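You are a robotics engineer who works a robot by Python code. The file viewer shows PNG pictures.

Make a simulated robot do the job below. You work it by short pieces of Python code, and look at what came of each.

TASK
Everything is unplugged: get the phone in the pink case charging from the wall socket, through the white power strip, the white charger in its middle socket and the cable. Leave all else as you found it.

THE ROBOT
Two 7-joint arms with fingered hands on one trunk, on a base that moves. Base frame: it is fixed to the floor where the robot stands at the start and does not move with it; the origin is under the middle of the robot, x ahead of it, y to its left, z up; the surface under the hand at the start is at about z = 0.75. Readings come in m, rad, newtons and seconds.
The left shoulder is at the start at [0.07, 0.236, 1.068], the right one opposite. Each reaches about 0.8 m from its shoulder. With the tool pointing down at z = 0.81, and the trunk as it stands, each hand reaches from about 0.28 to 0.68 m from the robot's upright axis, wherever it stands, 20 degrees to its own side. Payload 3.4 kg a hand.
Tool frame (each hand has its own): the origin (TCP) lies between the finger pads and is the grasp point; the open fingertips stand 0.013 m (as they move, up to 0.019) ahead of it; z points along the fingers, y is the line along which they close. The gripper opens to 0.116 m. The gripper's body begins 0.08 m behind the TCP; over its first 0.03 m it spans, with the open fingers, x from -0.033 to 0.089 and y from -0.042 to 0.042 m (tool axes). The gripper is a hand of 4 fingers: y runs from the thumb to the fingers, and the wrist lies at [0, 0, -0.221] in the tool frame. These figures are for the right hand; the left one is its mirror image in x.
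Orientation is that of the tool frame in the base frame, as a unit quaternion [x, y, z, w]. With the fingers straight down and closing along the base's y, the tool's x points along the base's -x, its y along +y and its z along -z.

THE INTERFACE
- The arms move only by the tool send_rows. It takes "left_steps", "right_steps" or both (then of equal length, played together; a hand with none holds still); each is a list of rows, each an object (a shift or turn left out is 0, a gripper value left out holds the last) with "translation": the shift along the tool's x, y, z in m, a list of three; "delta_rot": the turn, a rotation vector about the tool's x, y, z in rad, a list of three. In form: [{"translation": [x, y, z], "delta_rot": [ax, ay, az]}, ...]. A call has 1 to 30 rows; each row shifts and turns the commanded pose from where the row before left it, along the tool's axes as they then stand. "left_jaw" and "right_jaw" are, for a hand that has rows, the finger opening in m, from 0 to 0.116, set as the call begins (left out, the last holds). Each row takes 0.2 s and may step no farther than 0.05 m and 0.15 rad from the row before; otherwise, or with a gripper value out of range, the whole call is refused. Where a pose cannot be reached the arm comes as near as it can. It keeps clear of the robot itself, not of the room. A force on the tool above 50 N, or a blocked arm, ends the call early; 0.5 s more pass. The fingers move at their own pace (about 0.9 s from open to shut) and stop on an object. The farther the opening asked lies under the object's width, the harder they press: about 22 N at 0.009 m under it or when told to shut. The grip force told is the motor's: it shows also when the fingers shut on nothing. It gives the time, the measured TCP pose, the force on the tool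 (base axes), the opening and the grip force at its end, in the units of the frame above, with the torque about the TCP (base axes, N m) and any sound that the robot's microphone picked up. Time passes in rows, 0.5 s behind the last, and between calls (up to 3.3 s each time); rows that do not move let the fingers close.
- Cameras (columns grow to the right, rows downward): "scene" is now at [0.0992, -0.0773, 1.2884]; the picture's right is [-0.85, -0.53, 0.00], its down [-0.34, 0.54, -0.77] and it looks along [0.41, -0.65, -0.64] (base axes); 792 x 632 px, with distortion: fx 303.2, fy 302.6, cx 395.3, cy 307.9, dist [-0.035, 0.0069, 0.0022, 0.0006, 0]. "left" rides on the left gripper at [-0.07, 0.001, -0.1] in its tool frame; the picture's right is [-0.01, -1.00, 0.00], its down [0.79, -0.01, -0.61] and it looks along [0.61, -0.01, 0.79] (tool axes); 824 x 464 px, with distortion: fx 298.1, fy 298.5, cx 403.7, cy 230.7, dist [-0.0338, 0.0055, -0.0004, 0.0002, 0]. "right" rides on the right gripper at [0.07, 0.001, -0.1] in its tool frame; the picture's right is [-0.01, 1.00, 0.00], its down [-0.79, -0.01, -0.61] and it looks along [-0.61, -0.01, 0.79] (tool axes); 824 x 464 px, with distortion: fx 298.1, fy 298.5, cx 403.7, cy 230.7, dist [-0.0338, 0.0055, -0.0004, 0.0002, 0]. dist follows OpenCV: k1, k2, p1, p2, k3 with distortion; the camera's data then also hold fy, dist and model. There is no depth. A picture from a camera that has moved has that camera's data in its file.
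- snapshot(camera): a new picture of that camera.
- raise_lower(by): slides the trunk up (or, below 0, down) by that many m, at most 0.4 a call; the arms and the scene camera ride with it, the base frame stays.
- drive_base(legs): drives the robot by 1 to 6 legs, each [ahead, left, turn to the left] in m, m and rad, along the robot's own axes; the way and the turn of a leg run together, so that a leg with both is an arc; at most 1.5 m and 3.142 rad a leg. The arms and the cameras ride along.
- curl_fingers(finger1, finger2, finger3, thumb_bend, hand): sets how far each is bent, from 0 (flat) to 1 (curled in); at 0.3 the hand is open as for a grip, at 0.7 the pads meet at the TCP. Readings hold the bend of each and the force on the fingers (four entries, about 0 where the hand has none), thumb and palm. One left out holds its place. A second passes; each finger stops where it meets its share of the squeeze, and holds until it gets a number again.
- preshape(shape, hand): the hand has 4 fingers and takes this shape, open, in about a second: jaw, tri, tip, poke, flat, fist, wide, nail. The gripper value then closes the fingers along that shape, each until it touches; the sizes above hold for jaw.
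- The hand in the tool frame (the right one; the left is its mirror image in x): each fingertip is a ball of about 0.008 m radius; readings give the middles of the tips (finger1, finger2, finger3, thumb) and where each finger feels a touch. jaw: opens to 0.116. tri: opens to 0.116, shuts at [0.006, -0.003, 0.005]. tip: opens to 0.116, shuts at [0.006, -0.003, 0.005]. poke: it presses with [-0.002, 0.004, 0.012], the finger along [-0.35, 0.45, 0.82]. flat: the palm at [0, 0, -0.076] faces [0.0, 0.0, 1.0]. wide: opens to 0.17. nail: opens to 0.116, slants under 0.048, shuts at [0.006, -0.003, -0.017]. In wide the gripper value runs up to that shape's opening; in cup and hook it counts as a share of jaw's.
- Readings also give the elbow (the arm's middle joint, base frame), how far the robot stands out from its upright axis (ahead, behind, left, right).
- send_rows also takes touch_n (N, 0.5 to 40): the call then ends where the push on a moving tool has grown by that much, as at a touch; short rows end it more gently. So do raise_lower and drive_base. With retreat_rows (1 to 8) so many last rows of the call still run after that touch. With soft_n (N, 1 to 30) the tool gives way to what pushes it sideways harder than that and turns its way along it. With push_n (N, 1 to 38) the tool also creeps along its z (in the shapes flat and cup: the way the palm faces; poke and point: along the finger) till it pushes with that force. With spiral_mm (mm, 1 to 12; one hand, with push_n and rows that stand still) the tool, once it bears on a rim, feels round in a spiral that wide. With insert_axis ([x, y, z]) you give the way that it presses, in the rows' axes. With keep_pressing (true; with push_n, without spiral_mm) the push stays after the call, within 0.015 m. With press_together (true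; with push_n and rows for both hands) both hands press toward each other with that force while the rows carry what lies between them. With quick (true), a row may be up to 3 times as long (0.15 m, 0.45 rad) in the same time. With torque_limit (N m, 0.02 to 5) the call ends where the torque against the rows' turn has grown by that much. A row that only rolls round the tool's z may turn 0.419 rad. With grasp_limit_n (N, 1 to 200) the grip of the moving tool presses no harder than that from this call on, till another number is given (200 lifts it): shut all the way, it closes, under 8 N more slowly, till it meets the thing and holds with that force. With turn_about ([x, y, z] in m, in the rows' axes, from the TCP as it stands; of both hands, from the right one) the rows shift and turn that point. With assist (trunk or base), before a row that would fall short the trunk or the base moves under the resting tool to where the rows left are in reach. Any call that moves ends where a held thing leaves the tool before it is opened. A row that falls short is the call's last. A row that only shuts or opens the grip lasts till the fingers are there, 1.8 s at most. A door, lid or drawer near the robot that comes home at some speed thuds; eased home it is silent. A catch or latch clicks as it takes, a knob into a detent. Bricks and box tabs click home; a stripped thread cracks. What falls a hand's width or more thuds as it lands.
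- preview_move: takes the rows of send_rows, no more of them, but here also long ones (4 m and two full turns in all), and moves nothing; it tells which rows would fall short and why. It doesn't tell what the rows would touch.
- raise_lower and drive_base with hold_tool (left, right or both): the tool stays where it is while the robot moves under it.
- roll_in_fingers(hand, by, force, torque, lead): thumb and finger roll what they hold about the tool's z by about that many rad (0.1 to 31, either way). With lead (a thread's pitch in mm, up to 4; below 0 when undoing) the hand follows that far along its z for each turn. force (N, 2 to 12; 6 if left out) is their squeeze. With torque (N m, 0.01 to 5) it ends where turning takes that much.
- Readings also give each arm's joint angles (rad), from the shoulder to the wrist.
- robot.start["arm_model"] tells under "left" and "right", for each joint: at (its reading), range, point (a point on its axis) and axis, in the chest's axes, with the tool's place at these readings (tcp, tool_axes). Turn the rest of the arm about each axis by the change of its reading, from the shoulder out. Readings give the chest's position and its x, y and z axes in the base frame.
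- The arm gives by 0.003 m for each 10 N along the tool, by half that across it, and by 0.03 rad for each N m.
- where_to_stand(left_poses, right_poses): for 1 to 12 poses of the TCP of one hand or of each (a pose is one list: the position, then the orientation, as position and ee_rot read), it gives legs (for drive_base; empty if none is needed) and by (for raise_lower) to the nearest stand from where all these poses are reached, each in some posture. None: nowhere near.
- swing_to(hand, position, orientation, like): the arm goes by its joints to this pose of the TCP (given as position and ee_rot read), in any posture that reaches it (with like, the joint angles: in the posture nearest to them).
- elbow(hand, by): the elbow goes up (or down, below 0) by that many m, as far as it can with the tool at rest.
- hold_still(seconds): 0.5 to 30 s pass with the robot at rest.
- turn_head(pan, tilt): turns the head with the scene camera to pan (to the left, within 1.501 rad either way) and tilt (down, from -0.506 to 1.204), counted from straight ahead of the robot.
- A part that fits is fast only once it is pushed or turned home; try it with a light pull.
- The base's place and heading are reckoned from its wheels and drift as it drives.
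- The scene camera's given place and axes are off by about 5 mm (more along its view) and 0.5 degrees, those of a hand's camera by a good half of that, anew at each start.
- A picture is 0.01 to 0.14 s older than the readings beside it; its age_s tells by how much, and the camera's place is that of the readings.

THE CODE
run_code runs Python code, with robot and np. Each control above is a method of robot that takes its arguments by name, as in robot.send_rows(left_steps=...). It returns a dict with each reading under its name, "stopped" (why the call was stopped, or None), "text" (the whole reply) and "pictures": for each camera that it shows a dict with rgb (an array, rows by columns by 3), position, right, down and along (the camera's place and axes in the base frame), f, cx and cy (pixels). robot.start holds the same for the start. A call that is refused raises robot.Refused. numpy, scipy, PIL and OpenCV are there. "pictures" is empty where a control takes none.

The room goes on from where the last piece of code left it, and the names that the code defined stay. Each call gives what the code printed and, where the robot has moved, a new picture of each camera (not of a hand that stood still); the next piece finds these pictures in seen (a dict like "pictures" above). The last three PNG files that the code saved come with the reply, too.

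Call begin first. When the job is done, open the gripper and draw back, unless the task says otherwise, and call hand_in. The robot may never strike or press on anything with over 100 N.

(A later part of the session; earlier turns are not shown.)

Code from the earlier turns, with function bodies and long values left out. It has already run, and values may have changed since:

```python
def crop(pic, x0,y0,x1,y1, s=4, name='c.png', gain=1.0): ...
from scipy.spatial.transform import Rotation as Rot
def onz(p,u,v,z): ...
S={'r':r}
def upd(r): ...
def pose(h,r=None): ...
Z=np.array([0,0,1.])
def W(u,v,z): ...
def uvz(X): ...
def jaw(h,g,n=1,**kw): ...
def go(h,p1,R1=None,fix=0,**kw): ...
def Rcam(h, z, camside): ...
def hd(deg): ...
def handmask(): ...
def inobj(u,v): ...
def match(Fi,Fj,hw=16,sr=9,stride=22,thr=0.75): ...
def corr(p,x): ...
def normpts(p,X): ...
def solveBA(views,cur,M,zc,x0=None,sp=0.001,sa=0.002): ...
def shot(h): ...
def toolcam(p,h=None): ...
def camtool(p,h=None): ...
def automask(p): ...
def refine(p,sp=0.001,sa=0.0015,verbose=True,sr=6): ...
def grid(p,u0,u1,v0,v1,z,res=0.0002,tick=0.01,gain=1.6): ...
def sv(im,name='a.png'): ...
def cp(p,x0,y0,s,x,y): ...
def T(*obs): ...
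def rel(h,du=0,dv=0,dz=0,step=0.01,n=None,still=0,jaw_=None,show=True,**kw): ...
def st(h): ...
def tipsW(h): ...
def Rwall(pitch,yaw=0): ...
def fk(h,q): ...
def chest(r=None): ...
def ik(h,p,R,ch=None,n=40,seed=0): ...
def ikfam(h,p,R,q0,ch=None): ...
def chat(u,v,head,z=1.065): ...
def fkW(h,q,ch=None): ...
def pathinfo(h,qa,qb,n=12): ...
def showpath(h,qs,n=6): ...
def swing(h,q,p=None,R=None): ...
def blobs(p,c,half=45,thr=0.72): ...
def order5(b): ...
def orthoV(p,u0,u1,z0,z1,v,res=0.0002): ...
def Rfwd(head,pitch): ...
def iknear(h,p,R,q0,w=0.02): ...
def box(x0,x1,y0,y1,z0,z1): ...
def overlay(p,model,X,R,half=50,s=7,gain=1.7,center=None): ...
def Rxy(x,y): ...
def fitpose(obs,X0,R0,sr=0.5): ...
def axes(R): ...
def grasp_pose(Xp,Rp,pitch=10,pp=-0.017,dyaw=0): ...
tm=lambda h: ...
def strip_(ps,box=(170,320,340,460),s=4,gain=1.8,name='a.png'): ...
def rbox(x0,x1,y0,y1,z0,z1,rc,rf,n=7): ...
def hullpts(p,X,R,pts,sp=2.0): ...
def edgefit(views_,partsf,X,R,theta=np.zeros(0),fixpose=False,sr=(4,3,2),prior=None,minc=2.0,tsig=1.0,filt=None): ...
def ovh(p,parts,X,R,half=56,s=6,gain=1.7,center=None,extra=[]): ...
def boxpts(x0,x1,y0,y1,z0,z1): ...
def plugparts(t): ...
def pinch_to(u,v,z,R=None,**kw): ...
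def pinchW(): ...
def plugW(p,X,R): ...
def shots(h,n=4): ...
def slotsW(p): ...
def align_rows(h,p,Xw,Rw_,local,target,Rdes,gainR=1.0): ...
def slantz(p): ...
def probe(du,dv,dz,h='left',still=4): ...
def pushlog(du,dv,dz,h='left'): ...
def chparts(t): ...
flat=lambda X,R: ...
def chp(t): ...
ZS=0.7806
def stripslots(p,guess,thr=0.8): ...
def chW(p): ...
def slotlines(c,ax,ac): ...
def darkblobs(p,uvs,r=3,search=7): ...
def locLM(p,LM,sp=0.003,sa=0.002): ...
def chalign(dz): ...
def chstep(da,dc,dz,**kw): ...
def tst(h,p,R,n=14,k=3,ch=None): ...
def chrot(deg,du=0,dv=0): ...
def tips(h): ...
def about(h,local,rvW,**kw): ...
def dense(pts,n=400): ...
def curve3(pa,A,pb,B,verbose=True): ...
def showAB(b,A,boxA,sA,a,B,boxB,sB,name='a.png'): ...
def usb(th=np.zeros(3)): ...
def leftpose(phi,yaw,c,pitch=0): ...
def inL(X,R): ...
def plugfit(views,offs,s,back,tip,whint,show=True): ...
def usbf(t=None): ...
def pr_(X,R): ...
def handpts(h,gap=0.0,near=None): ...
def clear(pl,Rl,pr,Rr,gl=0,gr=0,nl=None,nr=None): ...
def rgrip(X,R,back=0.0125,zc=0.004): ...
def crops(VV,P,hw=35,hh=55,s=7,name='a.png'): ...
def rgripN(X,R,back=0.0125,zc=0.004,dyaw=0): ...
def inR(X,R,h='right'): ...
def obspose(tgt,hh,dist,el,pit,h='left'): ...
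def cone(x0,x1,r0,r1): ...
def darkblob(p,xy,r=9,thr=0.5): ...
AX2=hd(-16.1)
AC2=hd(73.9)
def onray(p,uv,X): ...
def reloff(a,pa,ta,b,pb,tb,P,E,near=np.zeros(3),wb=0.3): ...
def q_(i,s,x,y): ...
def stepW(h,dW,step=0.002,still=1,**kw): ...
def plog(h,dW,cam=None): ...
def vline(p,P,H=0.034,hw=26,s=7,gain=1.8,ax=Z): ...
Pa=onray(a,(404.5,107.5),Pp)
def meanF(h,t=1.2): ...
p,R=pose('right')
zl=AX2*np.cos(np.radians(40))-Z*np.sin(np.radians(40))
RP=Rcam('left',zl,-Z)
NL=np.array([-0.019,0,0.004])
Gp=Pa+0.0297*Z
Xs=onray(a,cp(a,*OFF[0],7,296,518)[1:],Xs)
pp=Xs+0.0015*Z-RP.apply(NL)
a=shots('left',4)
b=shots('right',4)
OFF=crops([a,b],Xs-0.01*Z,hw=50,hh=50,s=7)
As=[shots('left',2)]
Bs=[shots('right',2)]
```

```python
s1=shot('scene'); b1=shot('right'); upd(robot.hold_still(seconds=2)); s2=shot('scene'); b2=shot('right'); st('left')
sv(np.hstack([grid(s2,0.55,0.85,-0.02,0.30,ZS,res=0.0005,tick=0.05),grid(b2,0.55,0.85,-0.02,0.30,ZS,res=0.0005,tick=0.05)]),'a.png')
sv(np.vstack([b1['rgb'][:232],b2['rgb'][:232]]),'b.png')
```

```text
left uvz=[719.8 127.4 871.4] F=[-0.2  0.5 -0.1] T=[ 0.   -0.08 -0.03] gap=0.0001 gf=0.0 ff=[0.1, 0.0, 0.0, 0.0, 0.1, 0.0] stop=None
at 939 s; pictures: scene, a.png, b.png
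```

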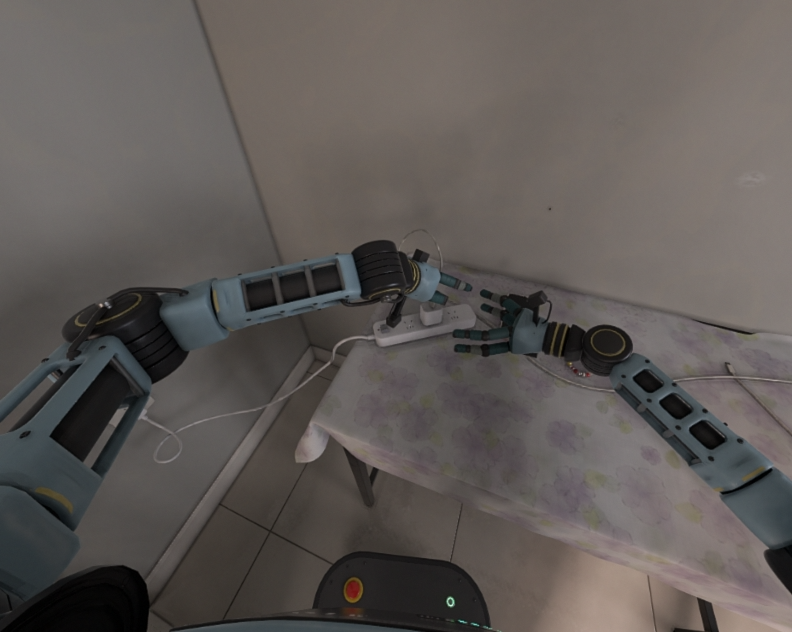

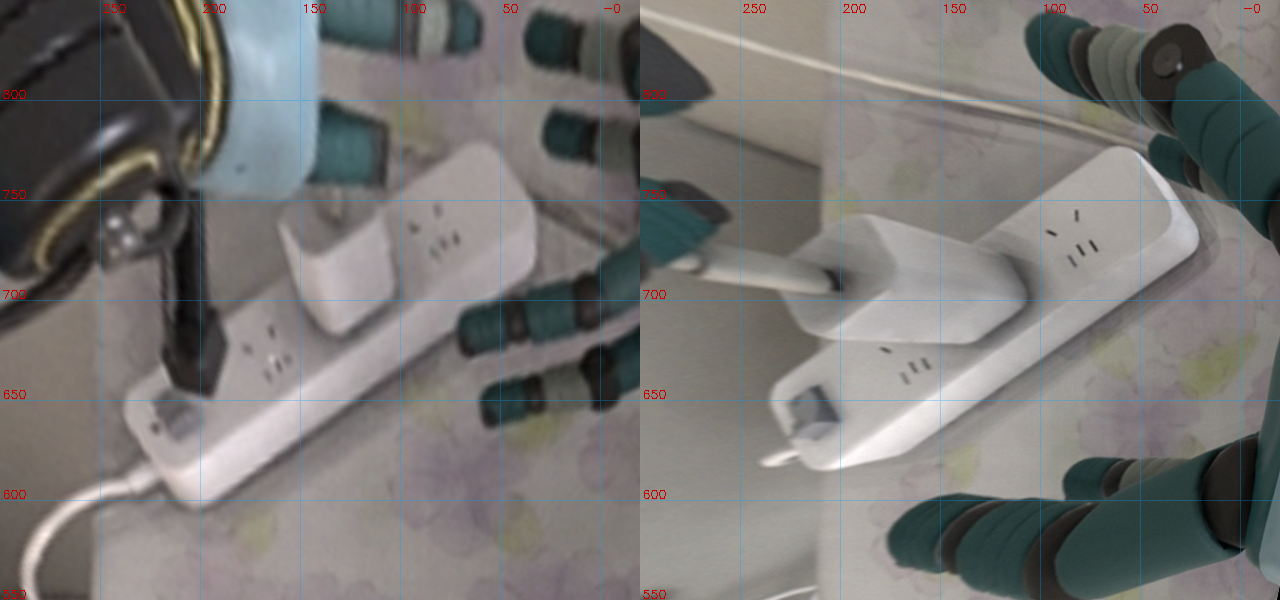

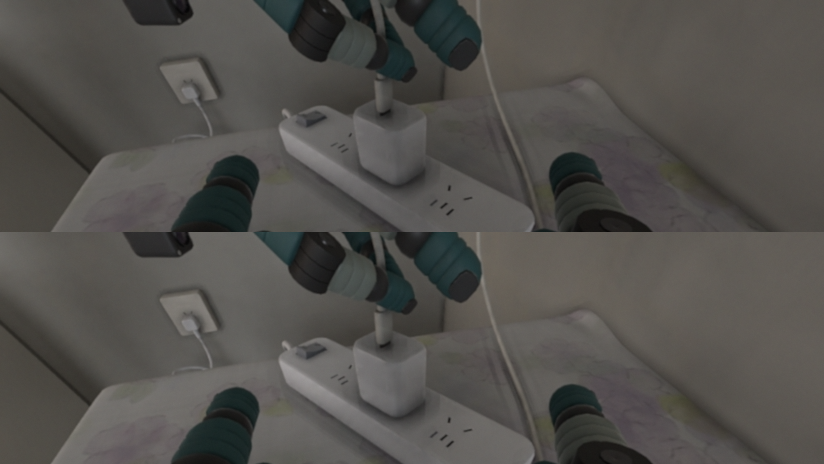

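```python
FP=np.array([-0.019,0,0.004])
zr=hd(75)*np.cos(np.radians(35))-Z*np.sin(np.radians(35)); RH=Rcam('right',zr,Z)
Hp=W(0.746,0.064,0.7806+0.009); pp=Hp-RH.apply(FP)
print(clear(*pose('left'),pp+0.02*Z,RH,gl=0.116,nl=0.0,gr=0.0))
p,R=pose('right'); go('right',p-0.02*AC2+0.015*Z,R,step=0.008); jaw('right',0.0,n=5)
go('right',pp+0.025*Z,RH,step=0.008,astep=0.05,touch_n=3); print(S['r']['right_joint angles'],tipsW('right'))
b=shots('right',2)
```

```text
(-1, [19.0, 67.0, -7.0], [19.0, -44.0, -53.0])
right at [0.6832 0.0172 0.8434] err mm [-0.5  2.5  1.1] ang [-0.    -0.001 -0.002] F [-0.8, -0.7, 0.0] stop None
right at [0.7485 0.0694 0.8333] err mm [ 0.5 -2.   0.8] ang [-0.005  0.005  0.001] F [-3.0, -0.6, -0.6] stop None
[0.901, 0.696, -0.925, 1.475, 1.578, -0.834, 0.92] [[758.2  81.9 846.4]
 [750.6  61.8 815.1]
 [741.   64.6 815.4]
 [748.7  84.  846.9]]
at 949 s; pictures: scene, right
```

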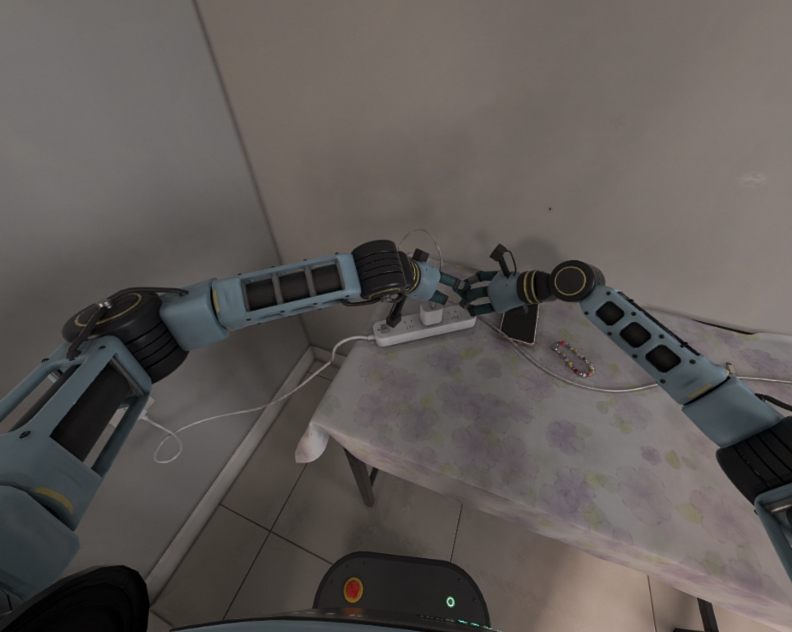

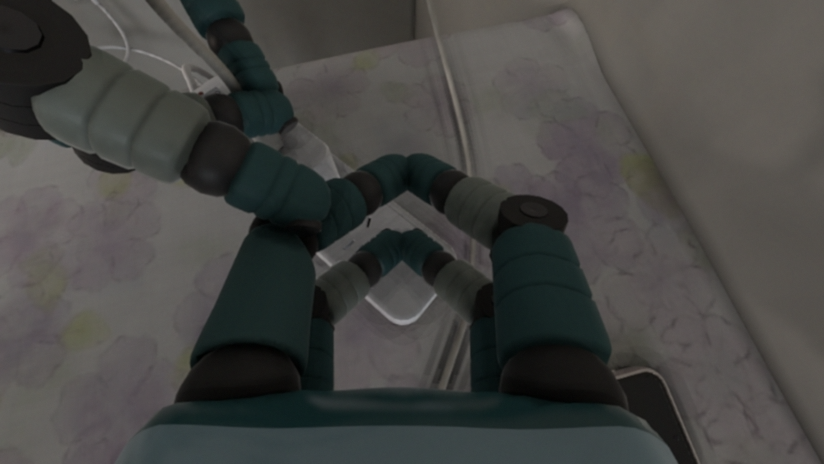

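```python
st('left')
r=stepW('right',-0.015*Z,step=0.005); st('right')
r=stepW('right',-0.014*Z,step=0.002,still=0,touch_n=2.5); st('right'); print(tipsW('right'))
for i in range(4):
    F=plog('right',-0.0015*Z)
    if F[2]>7.5: break
st('left')
a=shots('left',2)
```

```text
left uvz=[720.9 128.7 871.8] F=[ 2.2  1.6 -0.1] T=[-0.09 -0.05  0.11] gap=0.0001 gf=0.1 ff=[0.0, 0.0, 0.0, 0.0, 0.1, 0.0] stop=None
     left_touch : [None, [0.0127, 0.0686, 0.0072], None, None]
right uvz=[748.2  69.3 816.3] F=[-0.   0.1  0.1] T=[-0.02  0.   -0.02] gap=0.0001 gf=22.3 ff=[0.0, 0.1, 0.0, 0.0, 0.0, 0.0] stop=None
right uvz=[748.4  70.1 808.8] F=[0.2 0.3 0.5] T=[-0.03 -0.01 -0.05] gap=0.0001 gf=21.6 ff=[0.1, 0.0, 0.0, 0.0, 0.0, 0.0] stop=stopped in row 8 (right hand): the force on the tool changed by as much as was asked; the commanded pose now lies on the row's line, as far along as the tool got
     stopped in row 8 (right hand) : the force on the tool changed by as much as was asked; the commanded pose now lies on the row's line, as far along as the tool got
[[758.1  82.6 821.9]
 [750.5  62.5 790.6]
 [740.9  65.4 790.9]
 [748.6  84.7 822.4]]
[ 0.   0.  -1.5] F [0.1 0.4 1.6] p [746.8  69.9 808.8] [0.0, 0.0, 0.0, 0.0, 0.0, 0.0] None 
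[ 0.   0.  -1.5] F [-0.6  0.4  3.5] p [748.   70.8 807.6] [0.1, 0.1, 0.1, 0.0, 0.0, 0.0] None 
[ 0.   0.  -1.5] F [-0.6  0.2  6.5] p [747.8  71.  807.4] [0.0, 0.0, 0.0, 0.0, 0.0, 0.1] None 
[ 0.   0.  -1.5] F [-0.7  0.   9. ] p [747.8  70.8 807.2] [0.0, 0.1, 0.0, 0.0, 0.1, 0.0] None 
left uvz=[719.8 128.5 869.7] F=[-0.2  0.3 -0.8] T=[ 0.07 -0.17 -0.02] gap=0.0001 gf=0.1 ff=[0.1, 0.1, 0.1, 0.0, 0.1, 0.0] stop=None
at 957 s; pictures: scene, right
```

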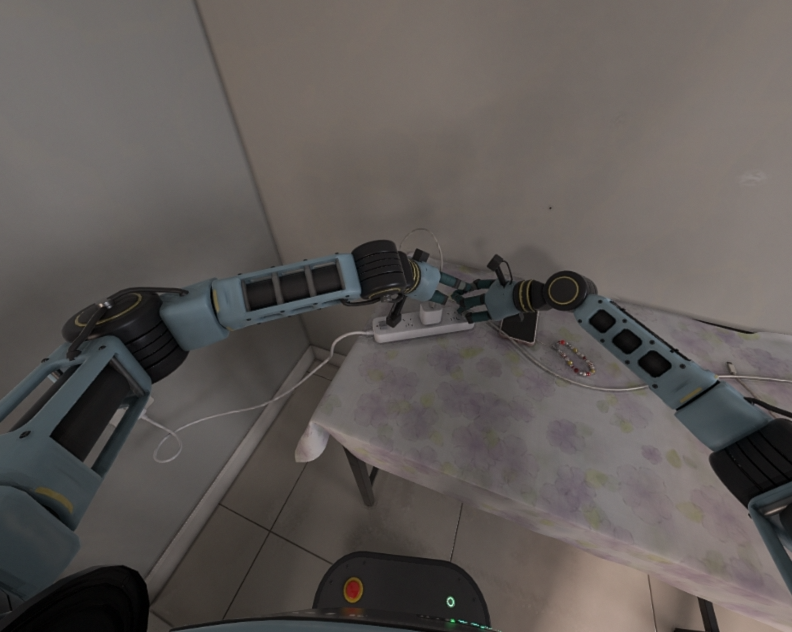

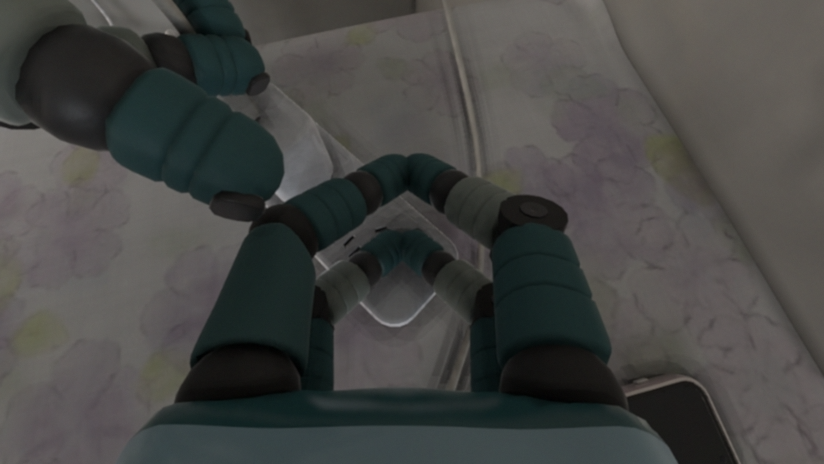

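```python
upd(robot.curl_fingers(finger1=0.55,thumb_bend=0.68,hand='left')); st('left'); a1=shots('left',2)
upd(robot.curl_fingers(finger1=0.55,thumb_bend=0.55,finger2=0.5,hand='left')); st('left'); st('right'); a2=shots('left',2); tips('left')
strip_([a,a1,a2],box=(60,220,310,450),s=3.6,gain=1.8,name='a.png')
```

```text
left uvz=[720.3 128.1 870.7] F=[-0.1  0.2 -0.1] T=[ 0.01 -0.01 -0.01] gap=0.0254 gf=0.1 ff=[0.1, 0.0, 0.0, 0.0, 0.0, 0.1] stop=None
left uvz=[720.3 128.2 870.7] F=[ 0.   0.1 -0.1] T=[0.01 0.01 0.02] gap=0.0444 gf=0.0 ff=[0.0, 0.0, 0.0, 0.0, 0.0, 0.0] stop=None
right uvz=[746.5  70.2 807.9] F=[-0.6  0.   7.9] T=[ 0.01  0.04 -0.01] gap=0.0001 gf=22.0 ff=[0.0, 0.0, 0.0, 0.1, 0.0, 0.0] stop=None
left fingers [0.55, 0.42, 0.3, 0.55] [[-18.8, 30.2, 5.0], [18.9, 49.2, 7.1], [19.2, -65.8, 5.2], [-18.2, -30.6, 5.2]] gf 0.0 [0.0, 0.0, 0.0, 0.0, 0.0, 0.0]
at 960 s; pictures: scene, left, a.png
```

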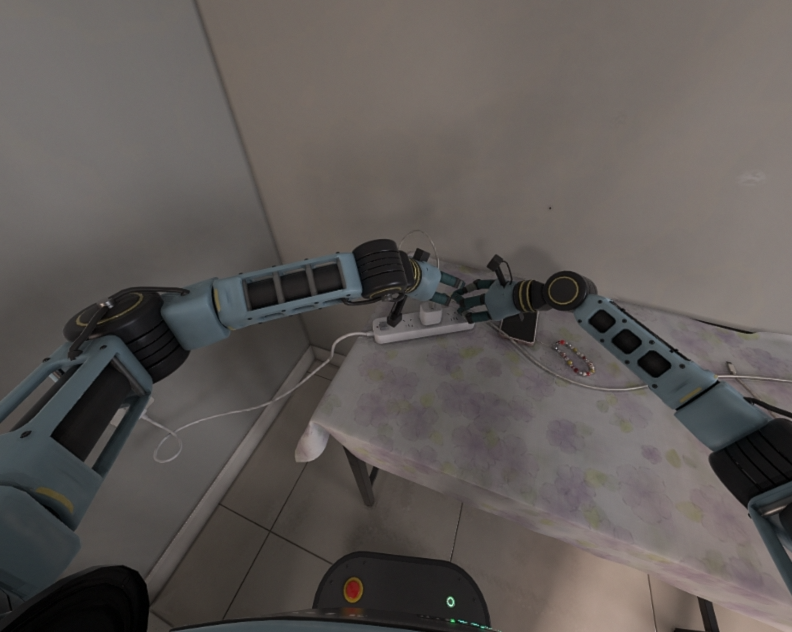

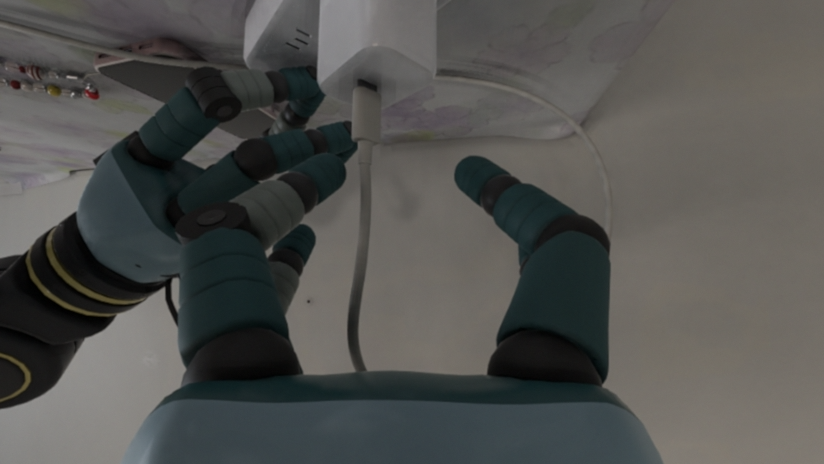

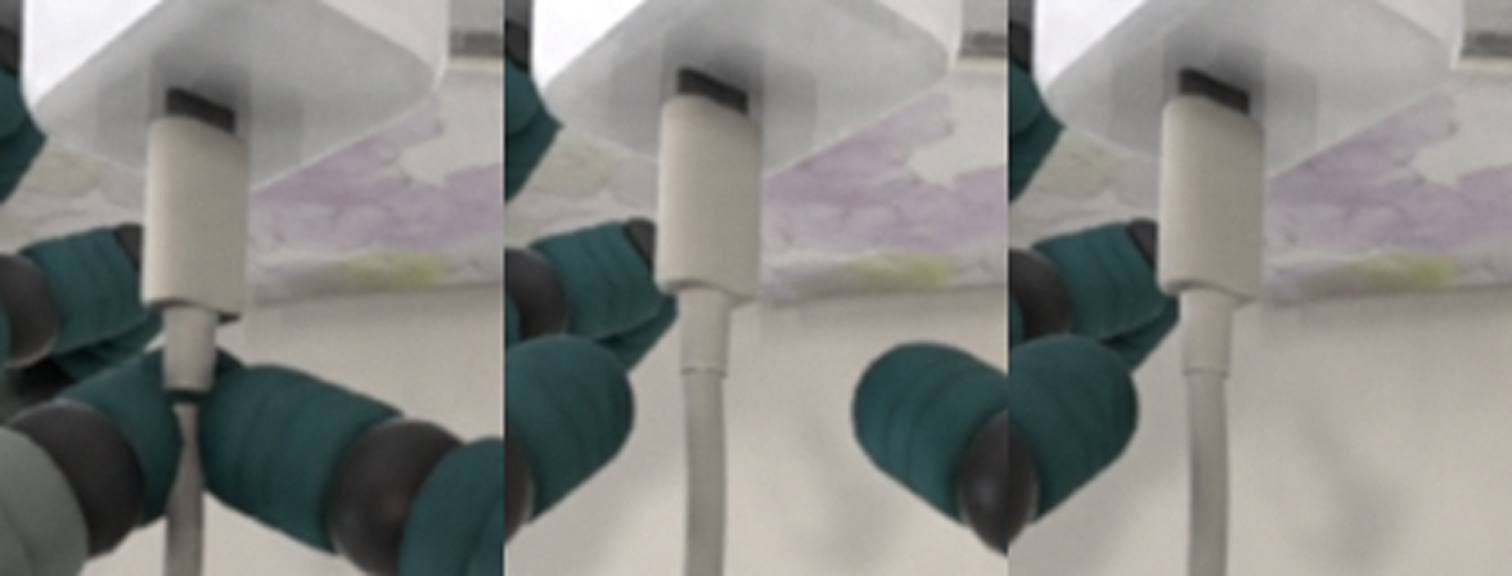

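```python
Pq=onz(a2,366,83,0.8226); print(uvz(Pq))
c1=onz(a2,*cp(a2,310,60,3.6,1180-1008,68)[1:],0.8226); c2=onz(a2,*cp(a2,310,60,3.6,1248-1008,94)[1:],0.8226); d=uvz(c2-c1); print('port heading',np.degrees(np.arctan2(d[1],d[0])))
def safego(h,p,R,gl,gr,nl=None,nr=None,minc=8,**kw):
    p0,R0=pose(h); rv=(R0.inv()*R).as_rotvec(); o='left' if h=='right' else 'right'; cs=[]
    for f in np.linspace(0.2,1,5):
        q=(p0+(p-p0)*f,R0*Rot.from_rotvec(rv*f)); cs.append(clear(*(q+pose(o) if h=='left' else pose(o)+q),gl=gl,gr=gr,nl=nl,nr=nr))
    m=min(cs,key=lambda c:c[0]); print('clear',m)
    if m[0]<minc: raise RuntimeError('too close')
    return go(h,p,R,**kw)
p,R=pose('left'); safego('left',p-0.022*AX2+0.004*Z-0.012*AC2*0,R,gl=0.1,gr=0,nl=0.045,minc=0,step=0.006)
jaw('left',0.04,n=3)
AX3=hd(-56); AC3=hd(34)
zl=AX3*np.cos(np.radians(38))-Z*np.sin(np.radians(38)); RP=Rcam('left',zl,-Z)
pp=Pq+0.031*Z-RP.apply(NL)
safego('left',pp-0.03*AX3,RP,gl=0.04,gr=0,step=0.006,astep=0.05); print(S['r']['left_joint angles'])
a3=shots('left',4); OFF=crops([a2,a3],Pq+0.015*Z,hw=50,hh=55,s=7)
```

```text
[0.697  0.1212 0.8226]
port heading 36.82780990771516
clear (17, [19.0, 58.0, 5.0], [19.0, -44.0, -53.0])
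left at [0.6989 0.1339 0.8745] err mm [-0.3 -0.4 -0.2] ang [ 0.002  0.005 -0.001] F [-1.2, 0.5, -0.6] stop None
clear (34, [-19.0, 28.0, 5.0], [19.0, -48.0, -42.0])
left at [0.6857 0.1389 0.8697] err mm [ 0.7 -0.  -1.3] ang [ 0.002  0.003 -0.001] F [0.3, 0.3, 0.1] stop None
[1.274, 0.623, -1.344, 1.529, -1.407, 0.771, 1.047]
[(315, 67), (352, 99)] panel 700
at 967 s; pictures: scene, left, a.png
```

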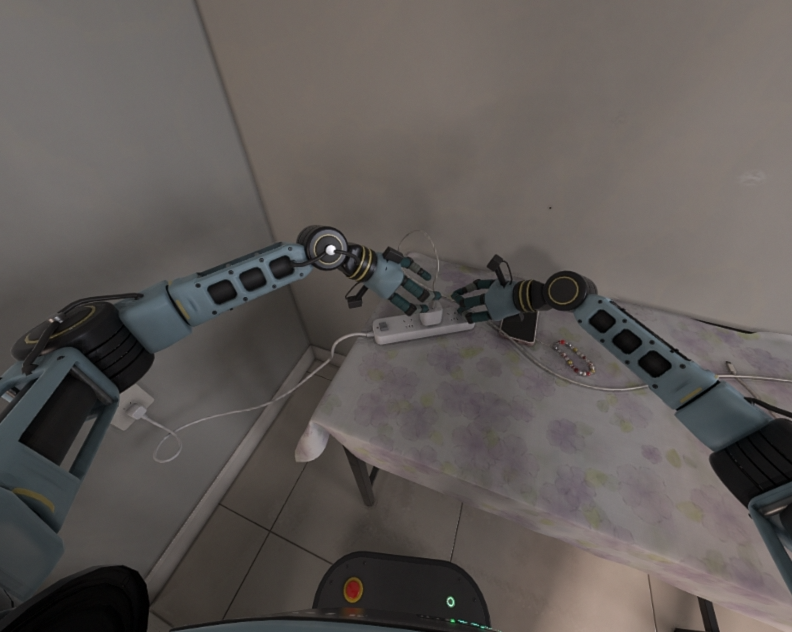

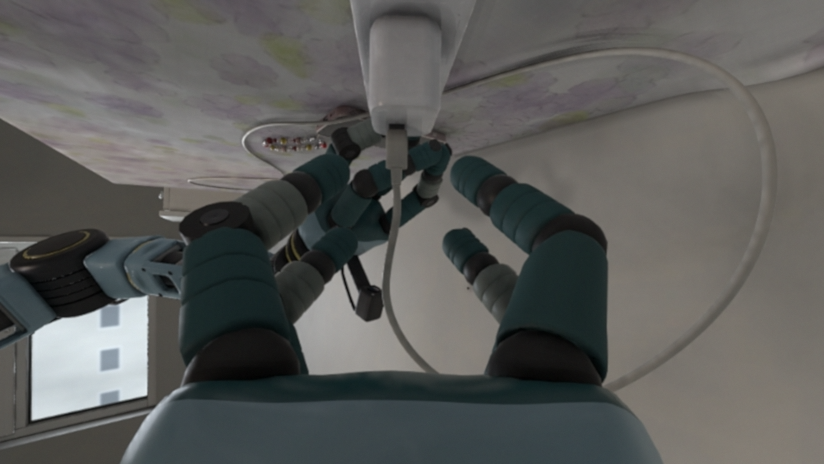

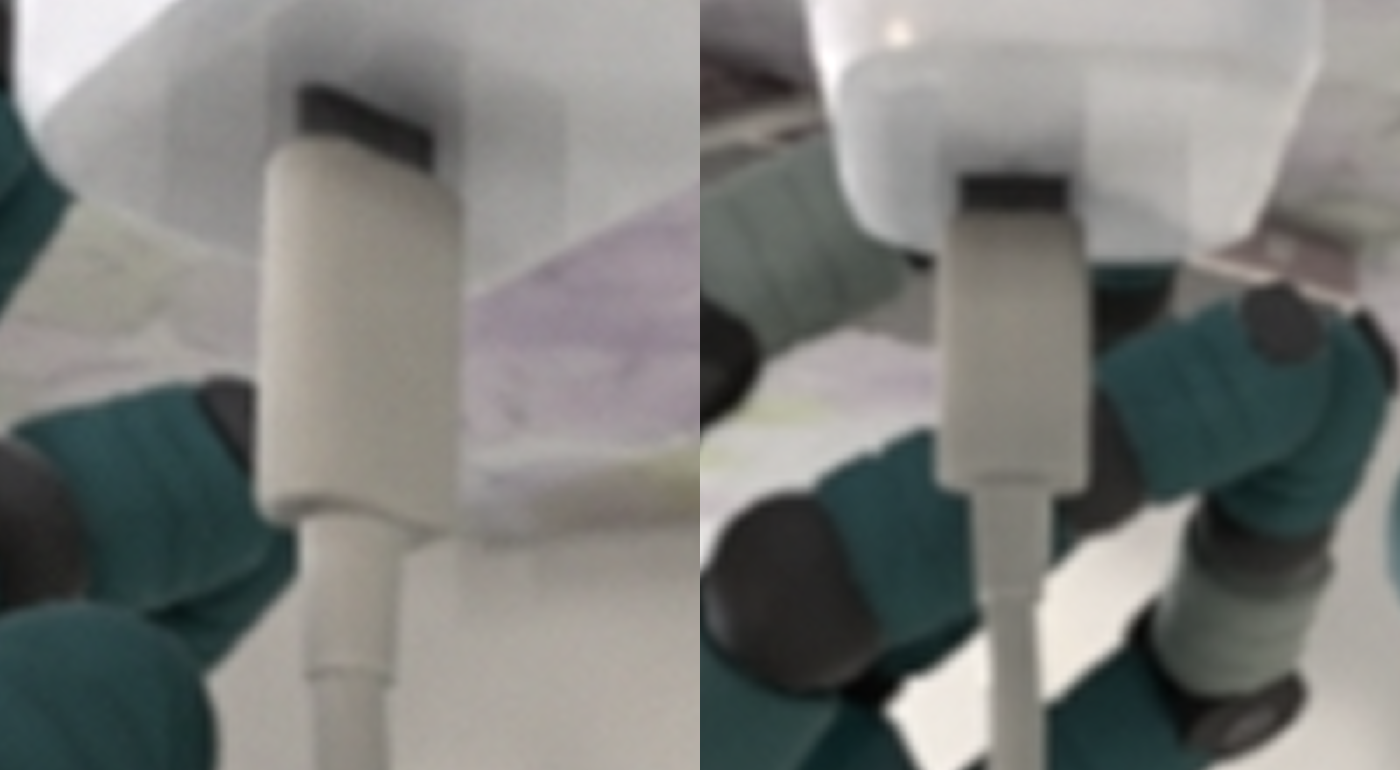

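```python
Xs=T(cp(a2,*OFF[0],7,351,680),cp(a3,*OFF[1],7,310,598)); Xb=T(cp(a2,*OFF[0],7,353,522),cp(a3,*OFF[1],7,312,487))
NL=np.array([-0.019,0,0.005]); Gp=Xb+0.009*Z; pp=Gp-RP.apply(NL)
jaw('left',0.022,n=2)
safego('left',pp,RP,gl=0.022,gr=0,step=0.005,touch_n=3); print(tipsW('left'),np.round(uvz(Gp)*1000,1))
a4=shots('left',4); b=shots('right',3); OFF=crops([a4],Xb,hw=60,hh=55,s=7); crop(b,130,0,330,170,5,'b.png',1.9)
```

```text
[692.4 123.2 853.8] [(np.float64(-0.2), np.float64(-1.9)), (np.float64(0.3), np.float64(1.3))]
[692.5 123.2 846. ] [(np.float64(-0.1), np.float64(-1.4)), (np.float64(0.3), np.float64(1.0))]
clear (28, [19.0, 19.0, 5.0], [19.0, -48.0, -42.0])
left at [0.6965 0.1169 0.8741] err mm [-0.3  0.1  1.1] ang [ 0.002  0.003 -0.001] F [0.5, -0.4, -0.7] stop None
[[676.4 113.9 856.7]
 [689.3  93.9 886.9]
 [720.9 114.  885.5]
 [707.8 133.3 856.7]] [692.5 123.2 855. ]
[(339, 89)] panel 840
at 969 s; pictures: scene, left, a.png, b.png
```

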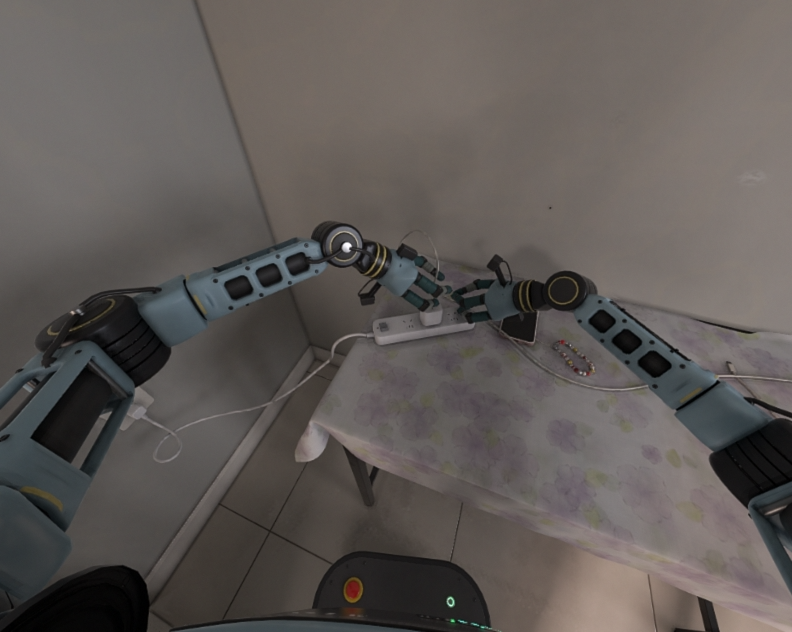

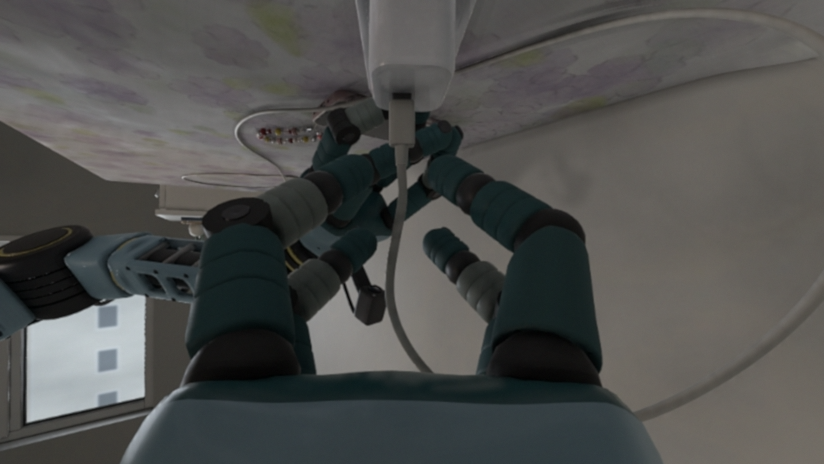

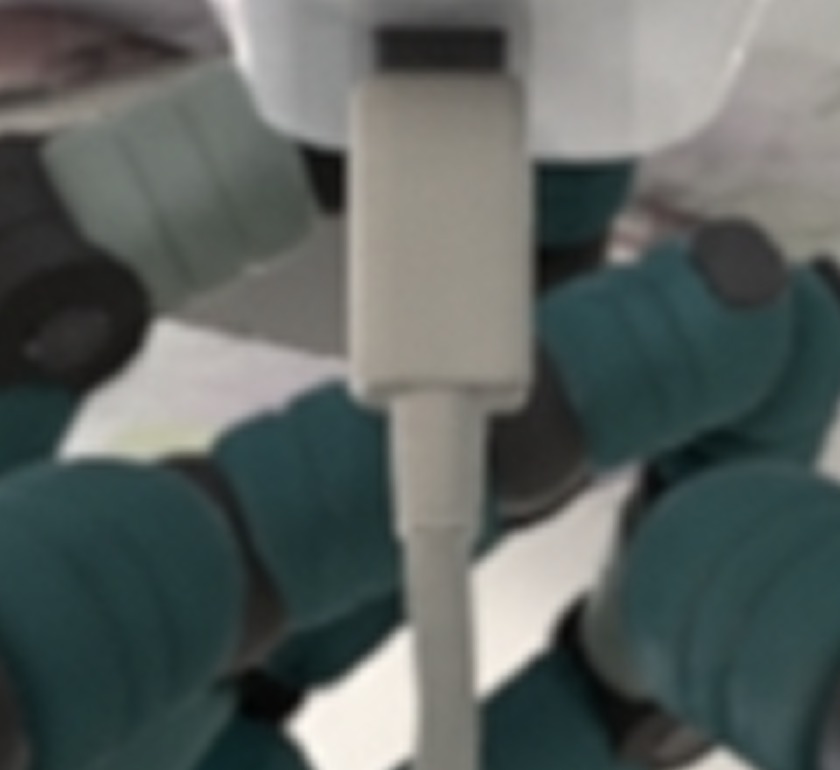

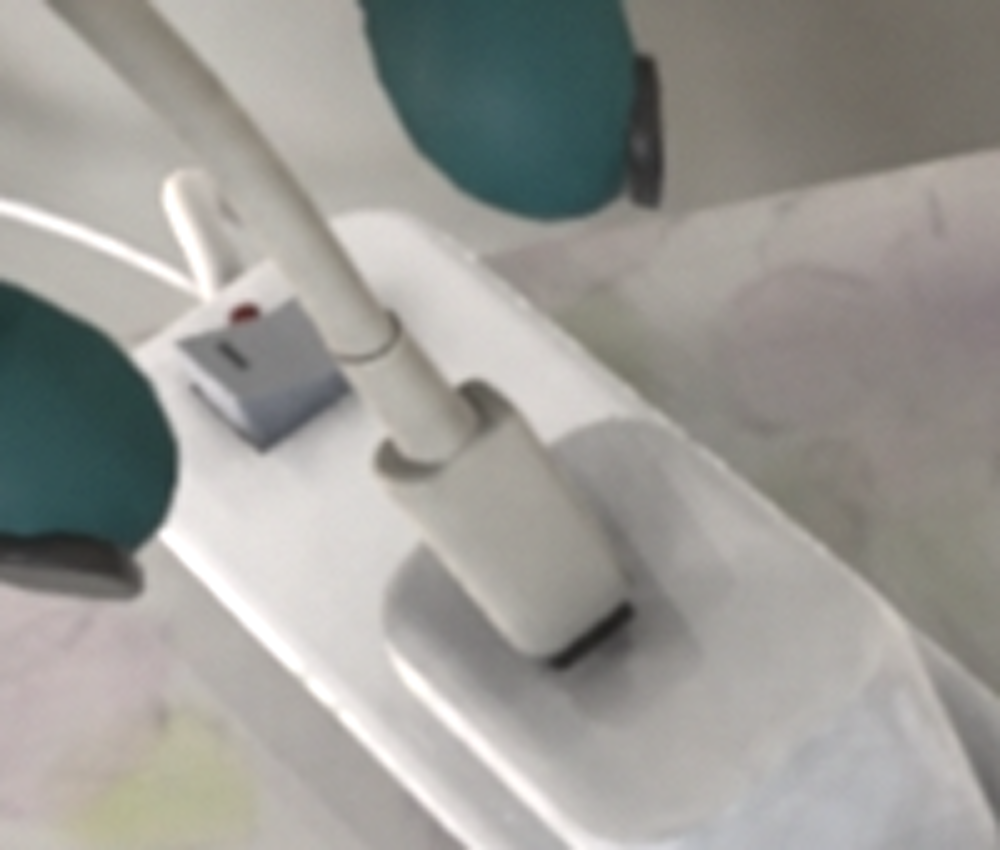

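```python
stepW('left',-0.003*Z+0.0003*AC3,still=1)
jaw('left',0.004,n=5); st('left'); tips('left'); As=[shots('left',2)]; Bs=[shots('right',2)]
for i in range(3):
    F=plog('left',-0.0018*Z); As.append(shots('left',2)); Bs.append(shots('right',2))
    if 'heard' in S['r'] or F[2]>12: break
strip_(As,box=(80,200,365,435),s=5,gain=1.8,name='a.png'); strip_(Bs,box=(20,150,170,280),s=3.4,gain=1.9,name='b.png')
```

```text
left uvz=[697.4 117.8 869.4] F=[-0.1  0.2  0.4] T=[-0.01  0.04 -0.02] gap=0.0051 gf=0.1 ff=[0.0, 0.0, 0.1, 0.0, 0.0, 0.0] stop=stopped in row 5 (left hand): the held thing left the tool; the commanded pose is now the measured one
     stopped in row 5 (left hand) : the held thing left the tool; the commanded pose is now the measured one
left jaw [0.69, 0.69, 0.69, 0.68] [[-18.7, 10.4, 4.3], [19.0, 10.1, 5.2], [18.9, -10.2, 4.4], [-17.8, -11.0, 5.0]] gf 0.1 [0.0, 0.0, 0.1, 0.0, 0.0, 0.0]
[ 0.   0.  -1.8] F [ 0.4  0.6 -0.3] p [698.  116.7 868.2] [0.0, 0.0, 0.0, 0.1, 0.0, 0.0] None 
[ 0.   0.  -1.8] F [-0.1  0.1  0.5] p [697.7 117.6 865.7] [0.3, 0.0, 0.0, 0.0, 0.4, 0.1] None 
[ 0.   0.  -1.8] F [0.2 0.6 0.6] p [697.7 117.7 863.7] [0.0, 0.0, 0.1, 0.1, 0.6, 0.1] None
at 976 s; pictures: scene, left, a.png, b.png
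```

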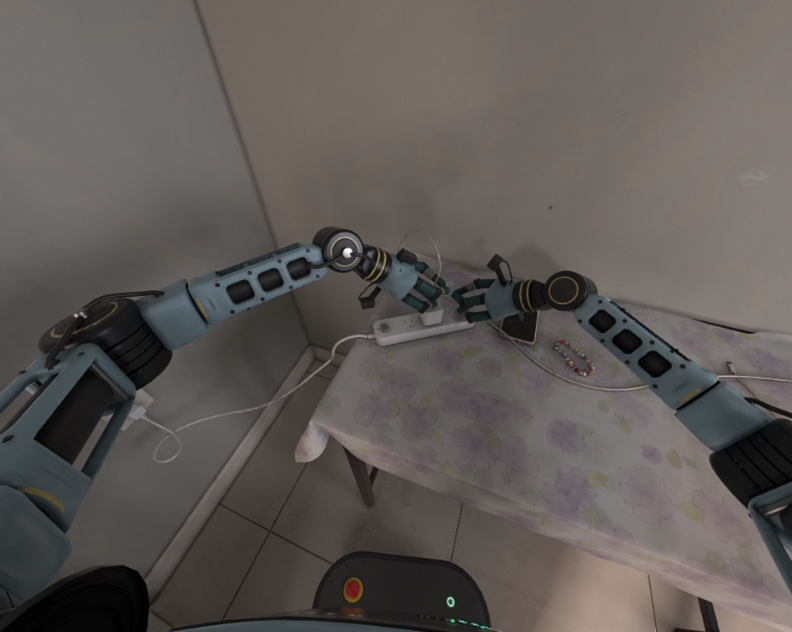

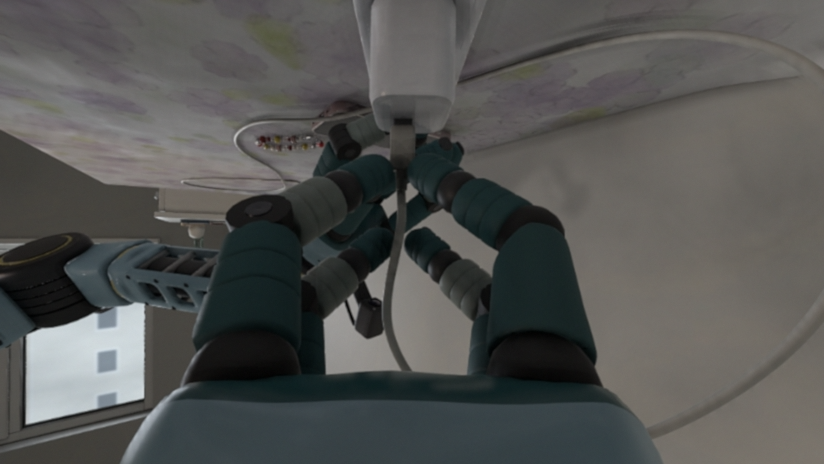

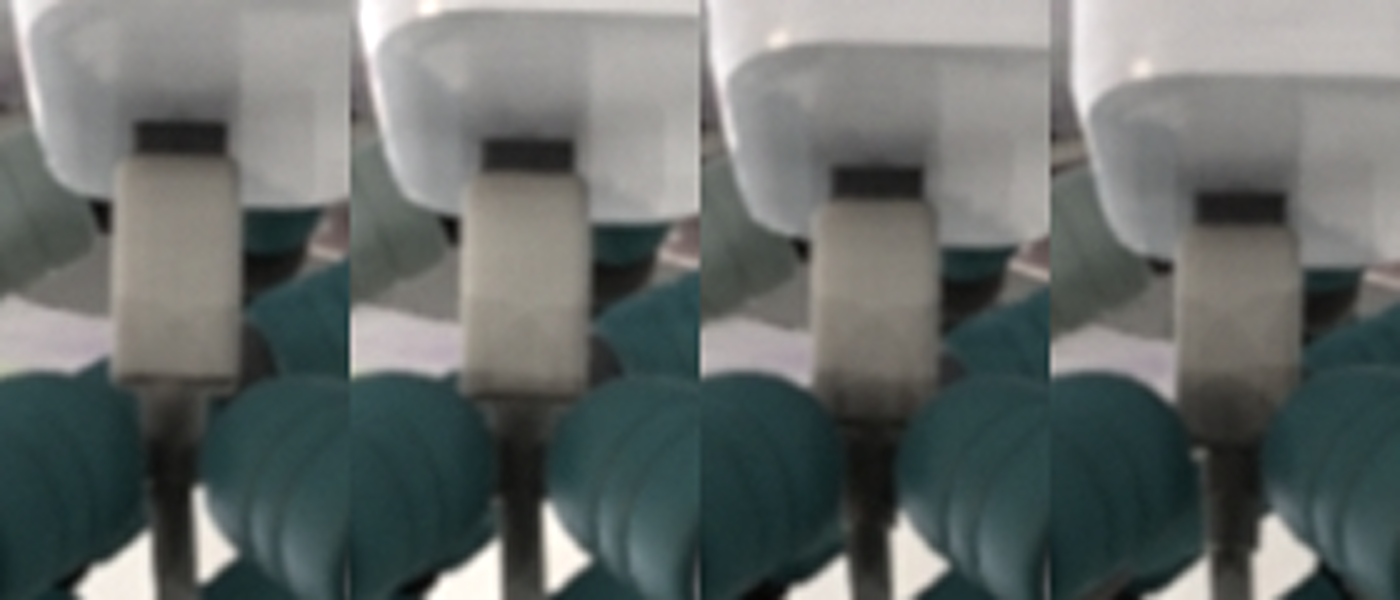

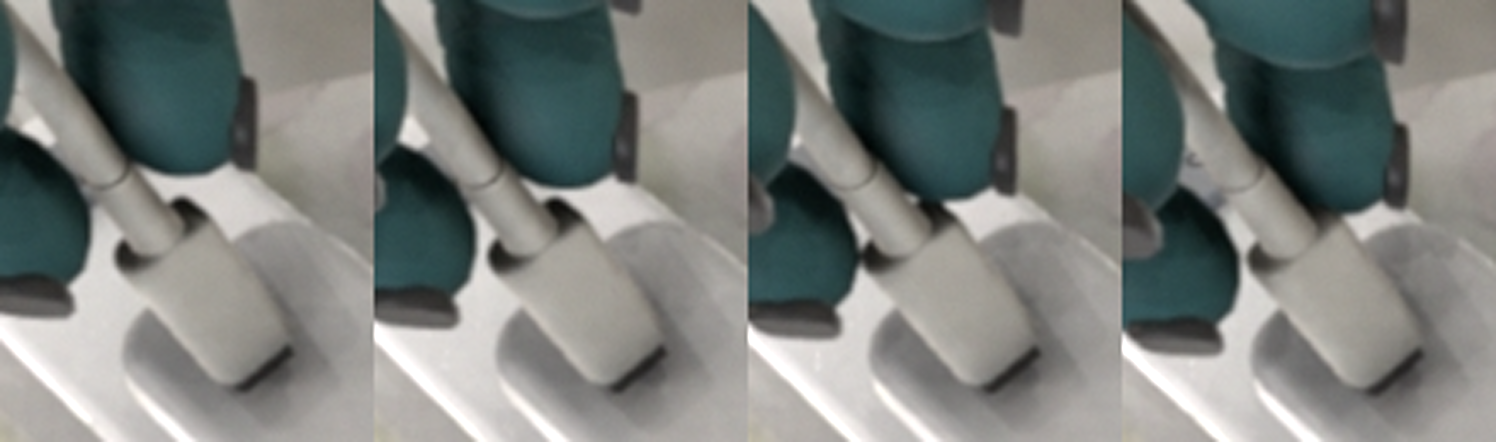

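```python
stepW('left',0.003*Z+0.001*AX3,still=1); As=[shots('left',2)]; Bs=[shots('right',2)]
jaw('left',0.0,n=6,grasp_limit_n=7); st('left'); tips('left'); As.append(shots('left',2)); Bs.append(shots('right',2))
if np.linalg.norm(S['r']['left_mean force'])<2.5:
    jaw('left',0.0,n=5,grasp_limit_n=22); st('left'); tips('left'); As.append(shots('left',2)); Bs.append(shots('right',2))
strip_(As,box=(80,200,365,435),s=5,gain=1.8,name='a.png'); strip_(Bs,box=(20,150,170,280),s=3.4,gain=1.9,name='b.png')
```

```text
left uvz=[697.  116.3 867.1] F=[0.4 1.3 1. ] T=[ 0.02 -0.    0.02] gap=0.0002 gf=5.3 ff=[0.0, 0.0, 0.0, 0.0, 0.0, 0.1] stop=None
left jaw [0.72, 0.71, 0.71, 0.72] [[-18.9, 4.4, 2.6], [19.2, 5.5, 4.3], [19.1, -6.2, 3.8], [-18.1, -6.0, 3.9]] gf 5.3 [0.0, 0.0, 0.0, 0.0, 0.0, 0.1]
left uvz=[697.  116.3 867. ] F=[0.3 0.5 0.5] T=[ 0.03  0.01 -0.02] gap=0.0002 gf=4.6 ff=[0.1, 0.1, 0.1, 0.0, 0.0, 0.0] stop=None
left jaw [0.72, 0.71, 0.71, 0.72] [[-18.9, 4.4, 2.6], [19.2, 5.5, 4.3], [19.1, -6.2, 3.8], [-18.1, -6.0, 3.9]] gf 4.6 [0.1, 0.1, 0.1, 0.0, 0.0, 0.0]
at 983 s; pictures: scene, left, a.png, b.png
```

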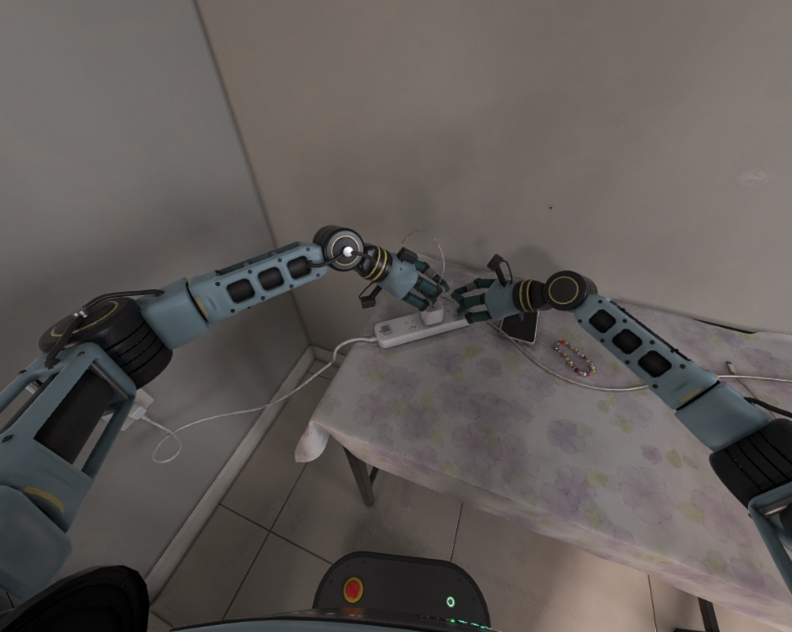

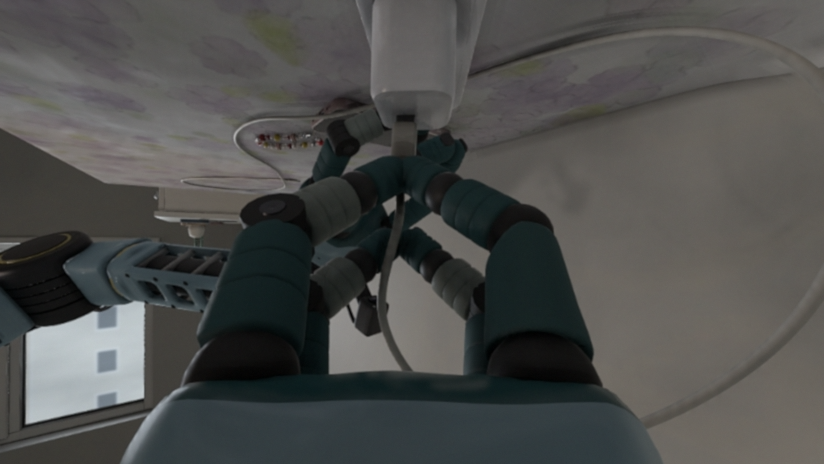

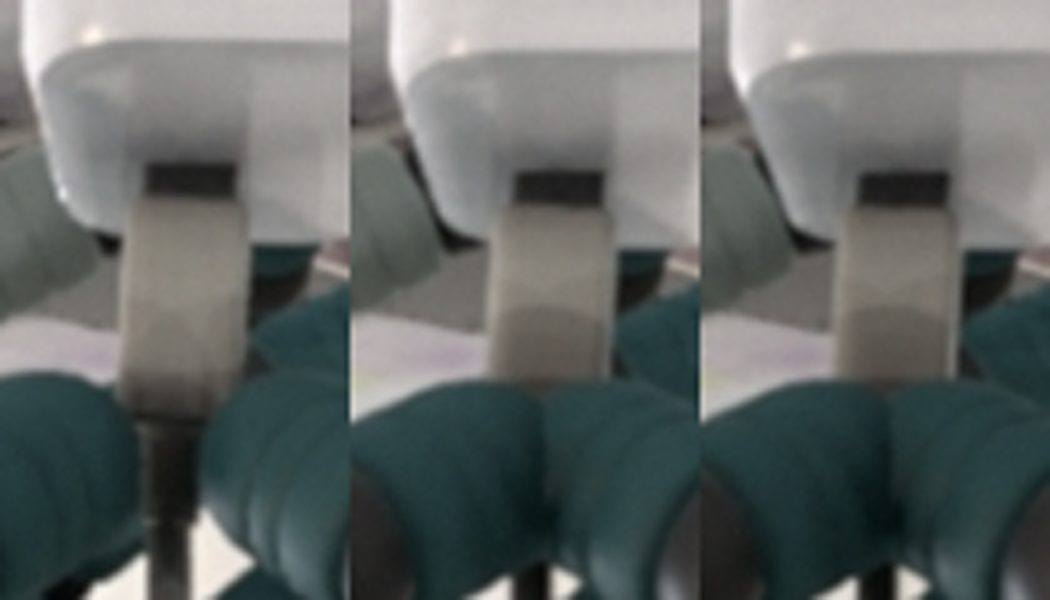

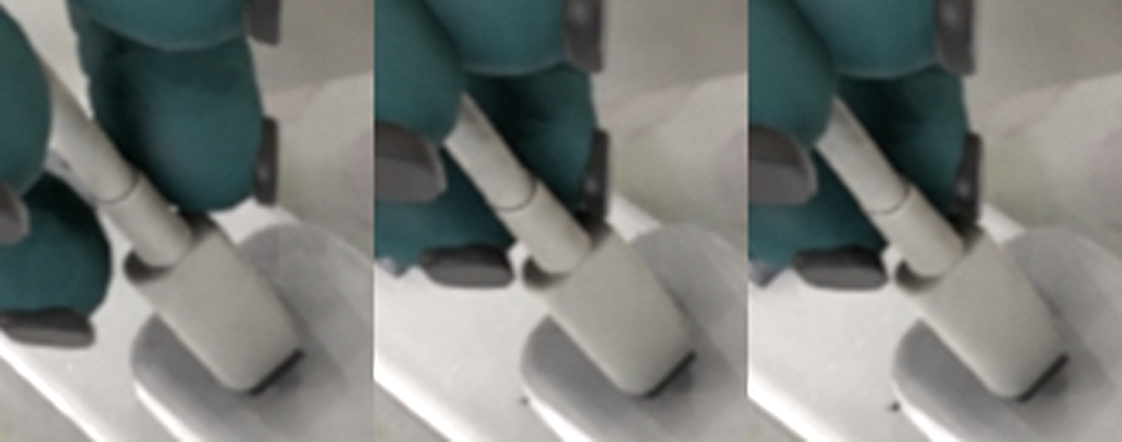

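```python
jaw('left',0.012,n=4); stepW('left',0.0068*AX3+0.002*Z,still=2); As=[shots('left',2)]; Bs=[shots('right',2)]; st('left')
jaw('left',0.0,n=7,grasp_limit_n=7); st('left'); tips('left'); As.append(shots('left',2)); Bs.append(shots('right',2))
strip_(As,box=(70,200,365,435),s=5,gain=1.8,name='a.png'); strip_(Bs,box=(20,150,170,280),s=5,gain=1.9,name='b.png')
```

```text
left uvz=[702.1 110.2 869.1] F=[-0.4 -0.6  0.2] T=[-0.02  0.01  0.  ] gap=0.0127 gf=0.1 ff=[0.0, 0.1, 0.1, 0.0, 0.1, 0.1] stop=None
left uvz=[702.1 109.7 869. ] F=[-0.2  0.1  0.5] T=[-0.01 -0.    0.03] gap=0.0001 gf=6.4 ff=[3.2, 0.1, 0.1, 0.0, 3.5, 0.0] stop=None
     left_touch : [[-0.0192, 0.0015, 0.0062], None, None, [-0.019, -0.0025, 0.0061]]
left jaw [0.7, 0.71, 0.71, 0.7] [[-18.8, 8.2, 3.8], [19.0, 5.0, 6.7], [19.7, -6.1, 4.8], [-19.3, -8.1, 3.4]] gf 6.4 [3.2, 0.1, 0.1, 0.0, 3.5, 0.0]
at 993 s; pictures: scene, left, a.png, b.png
```

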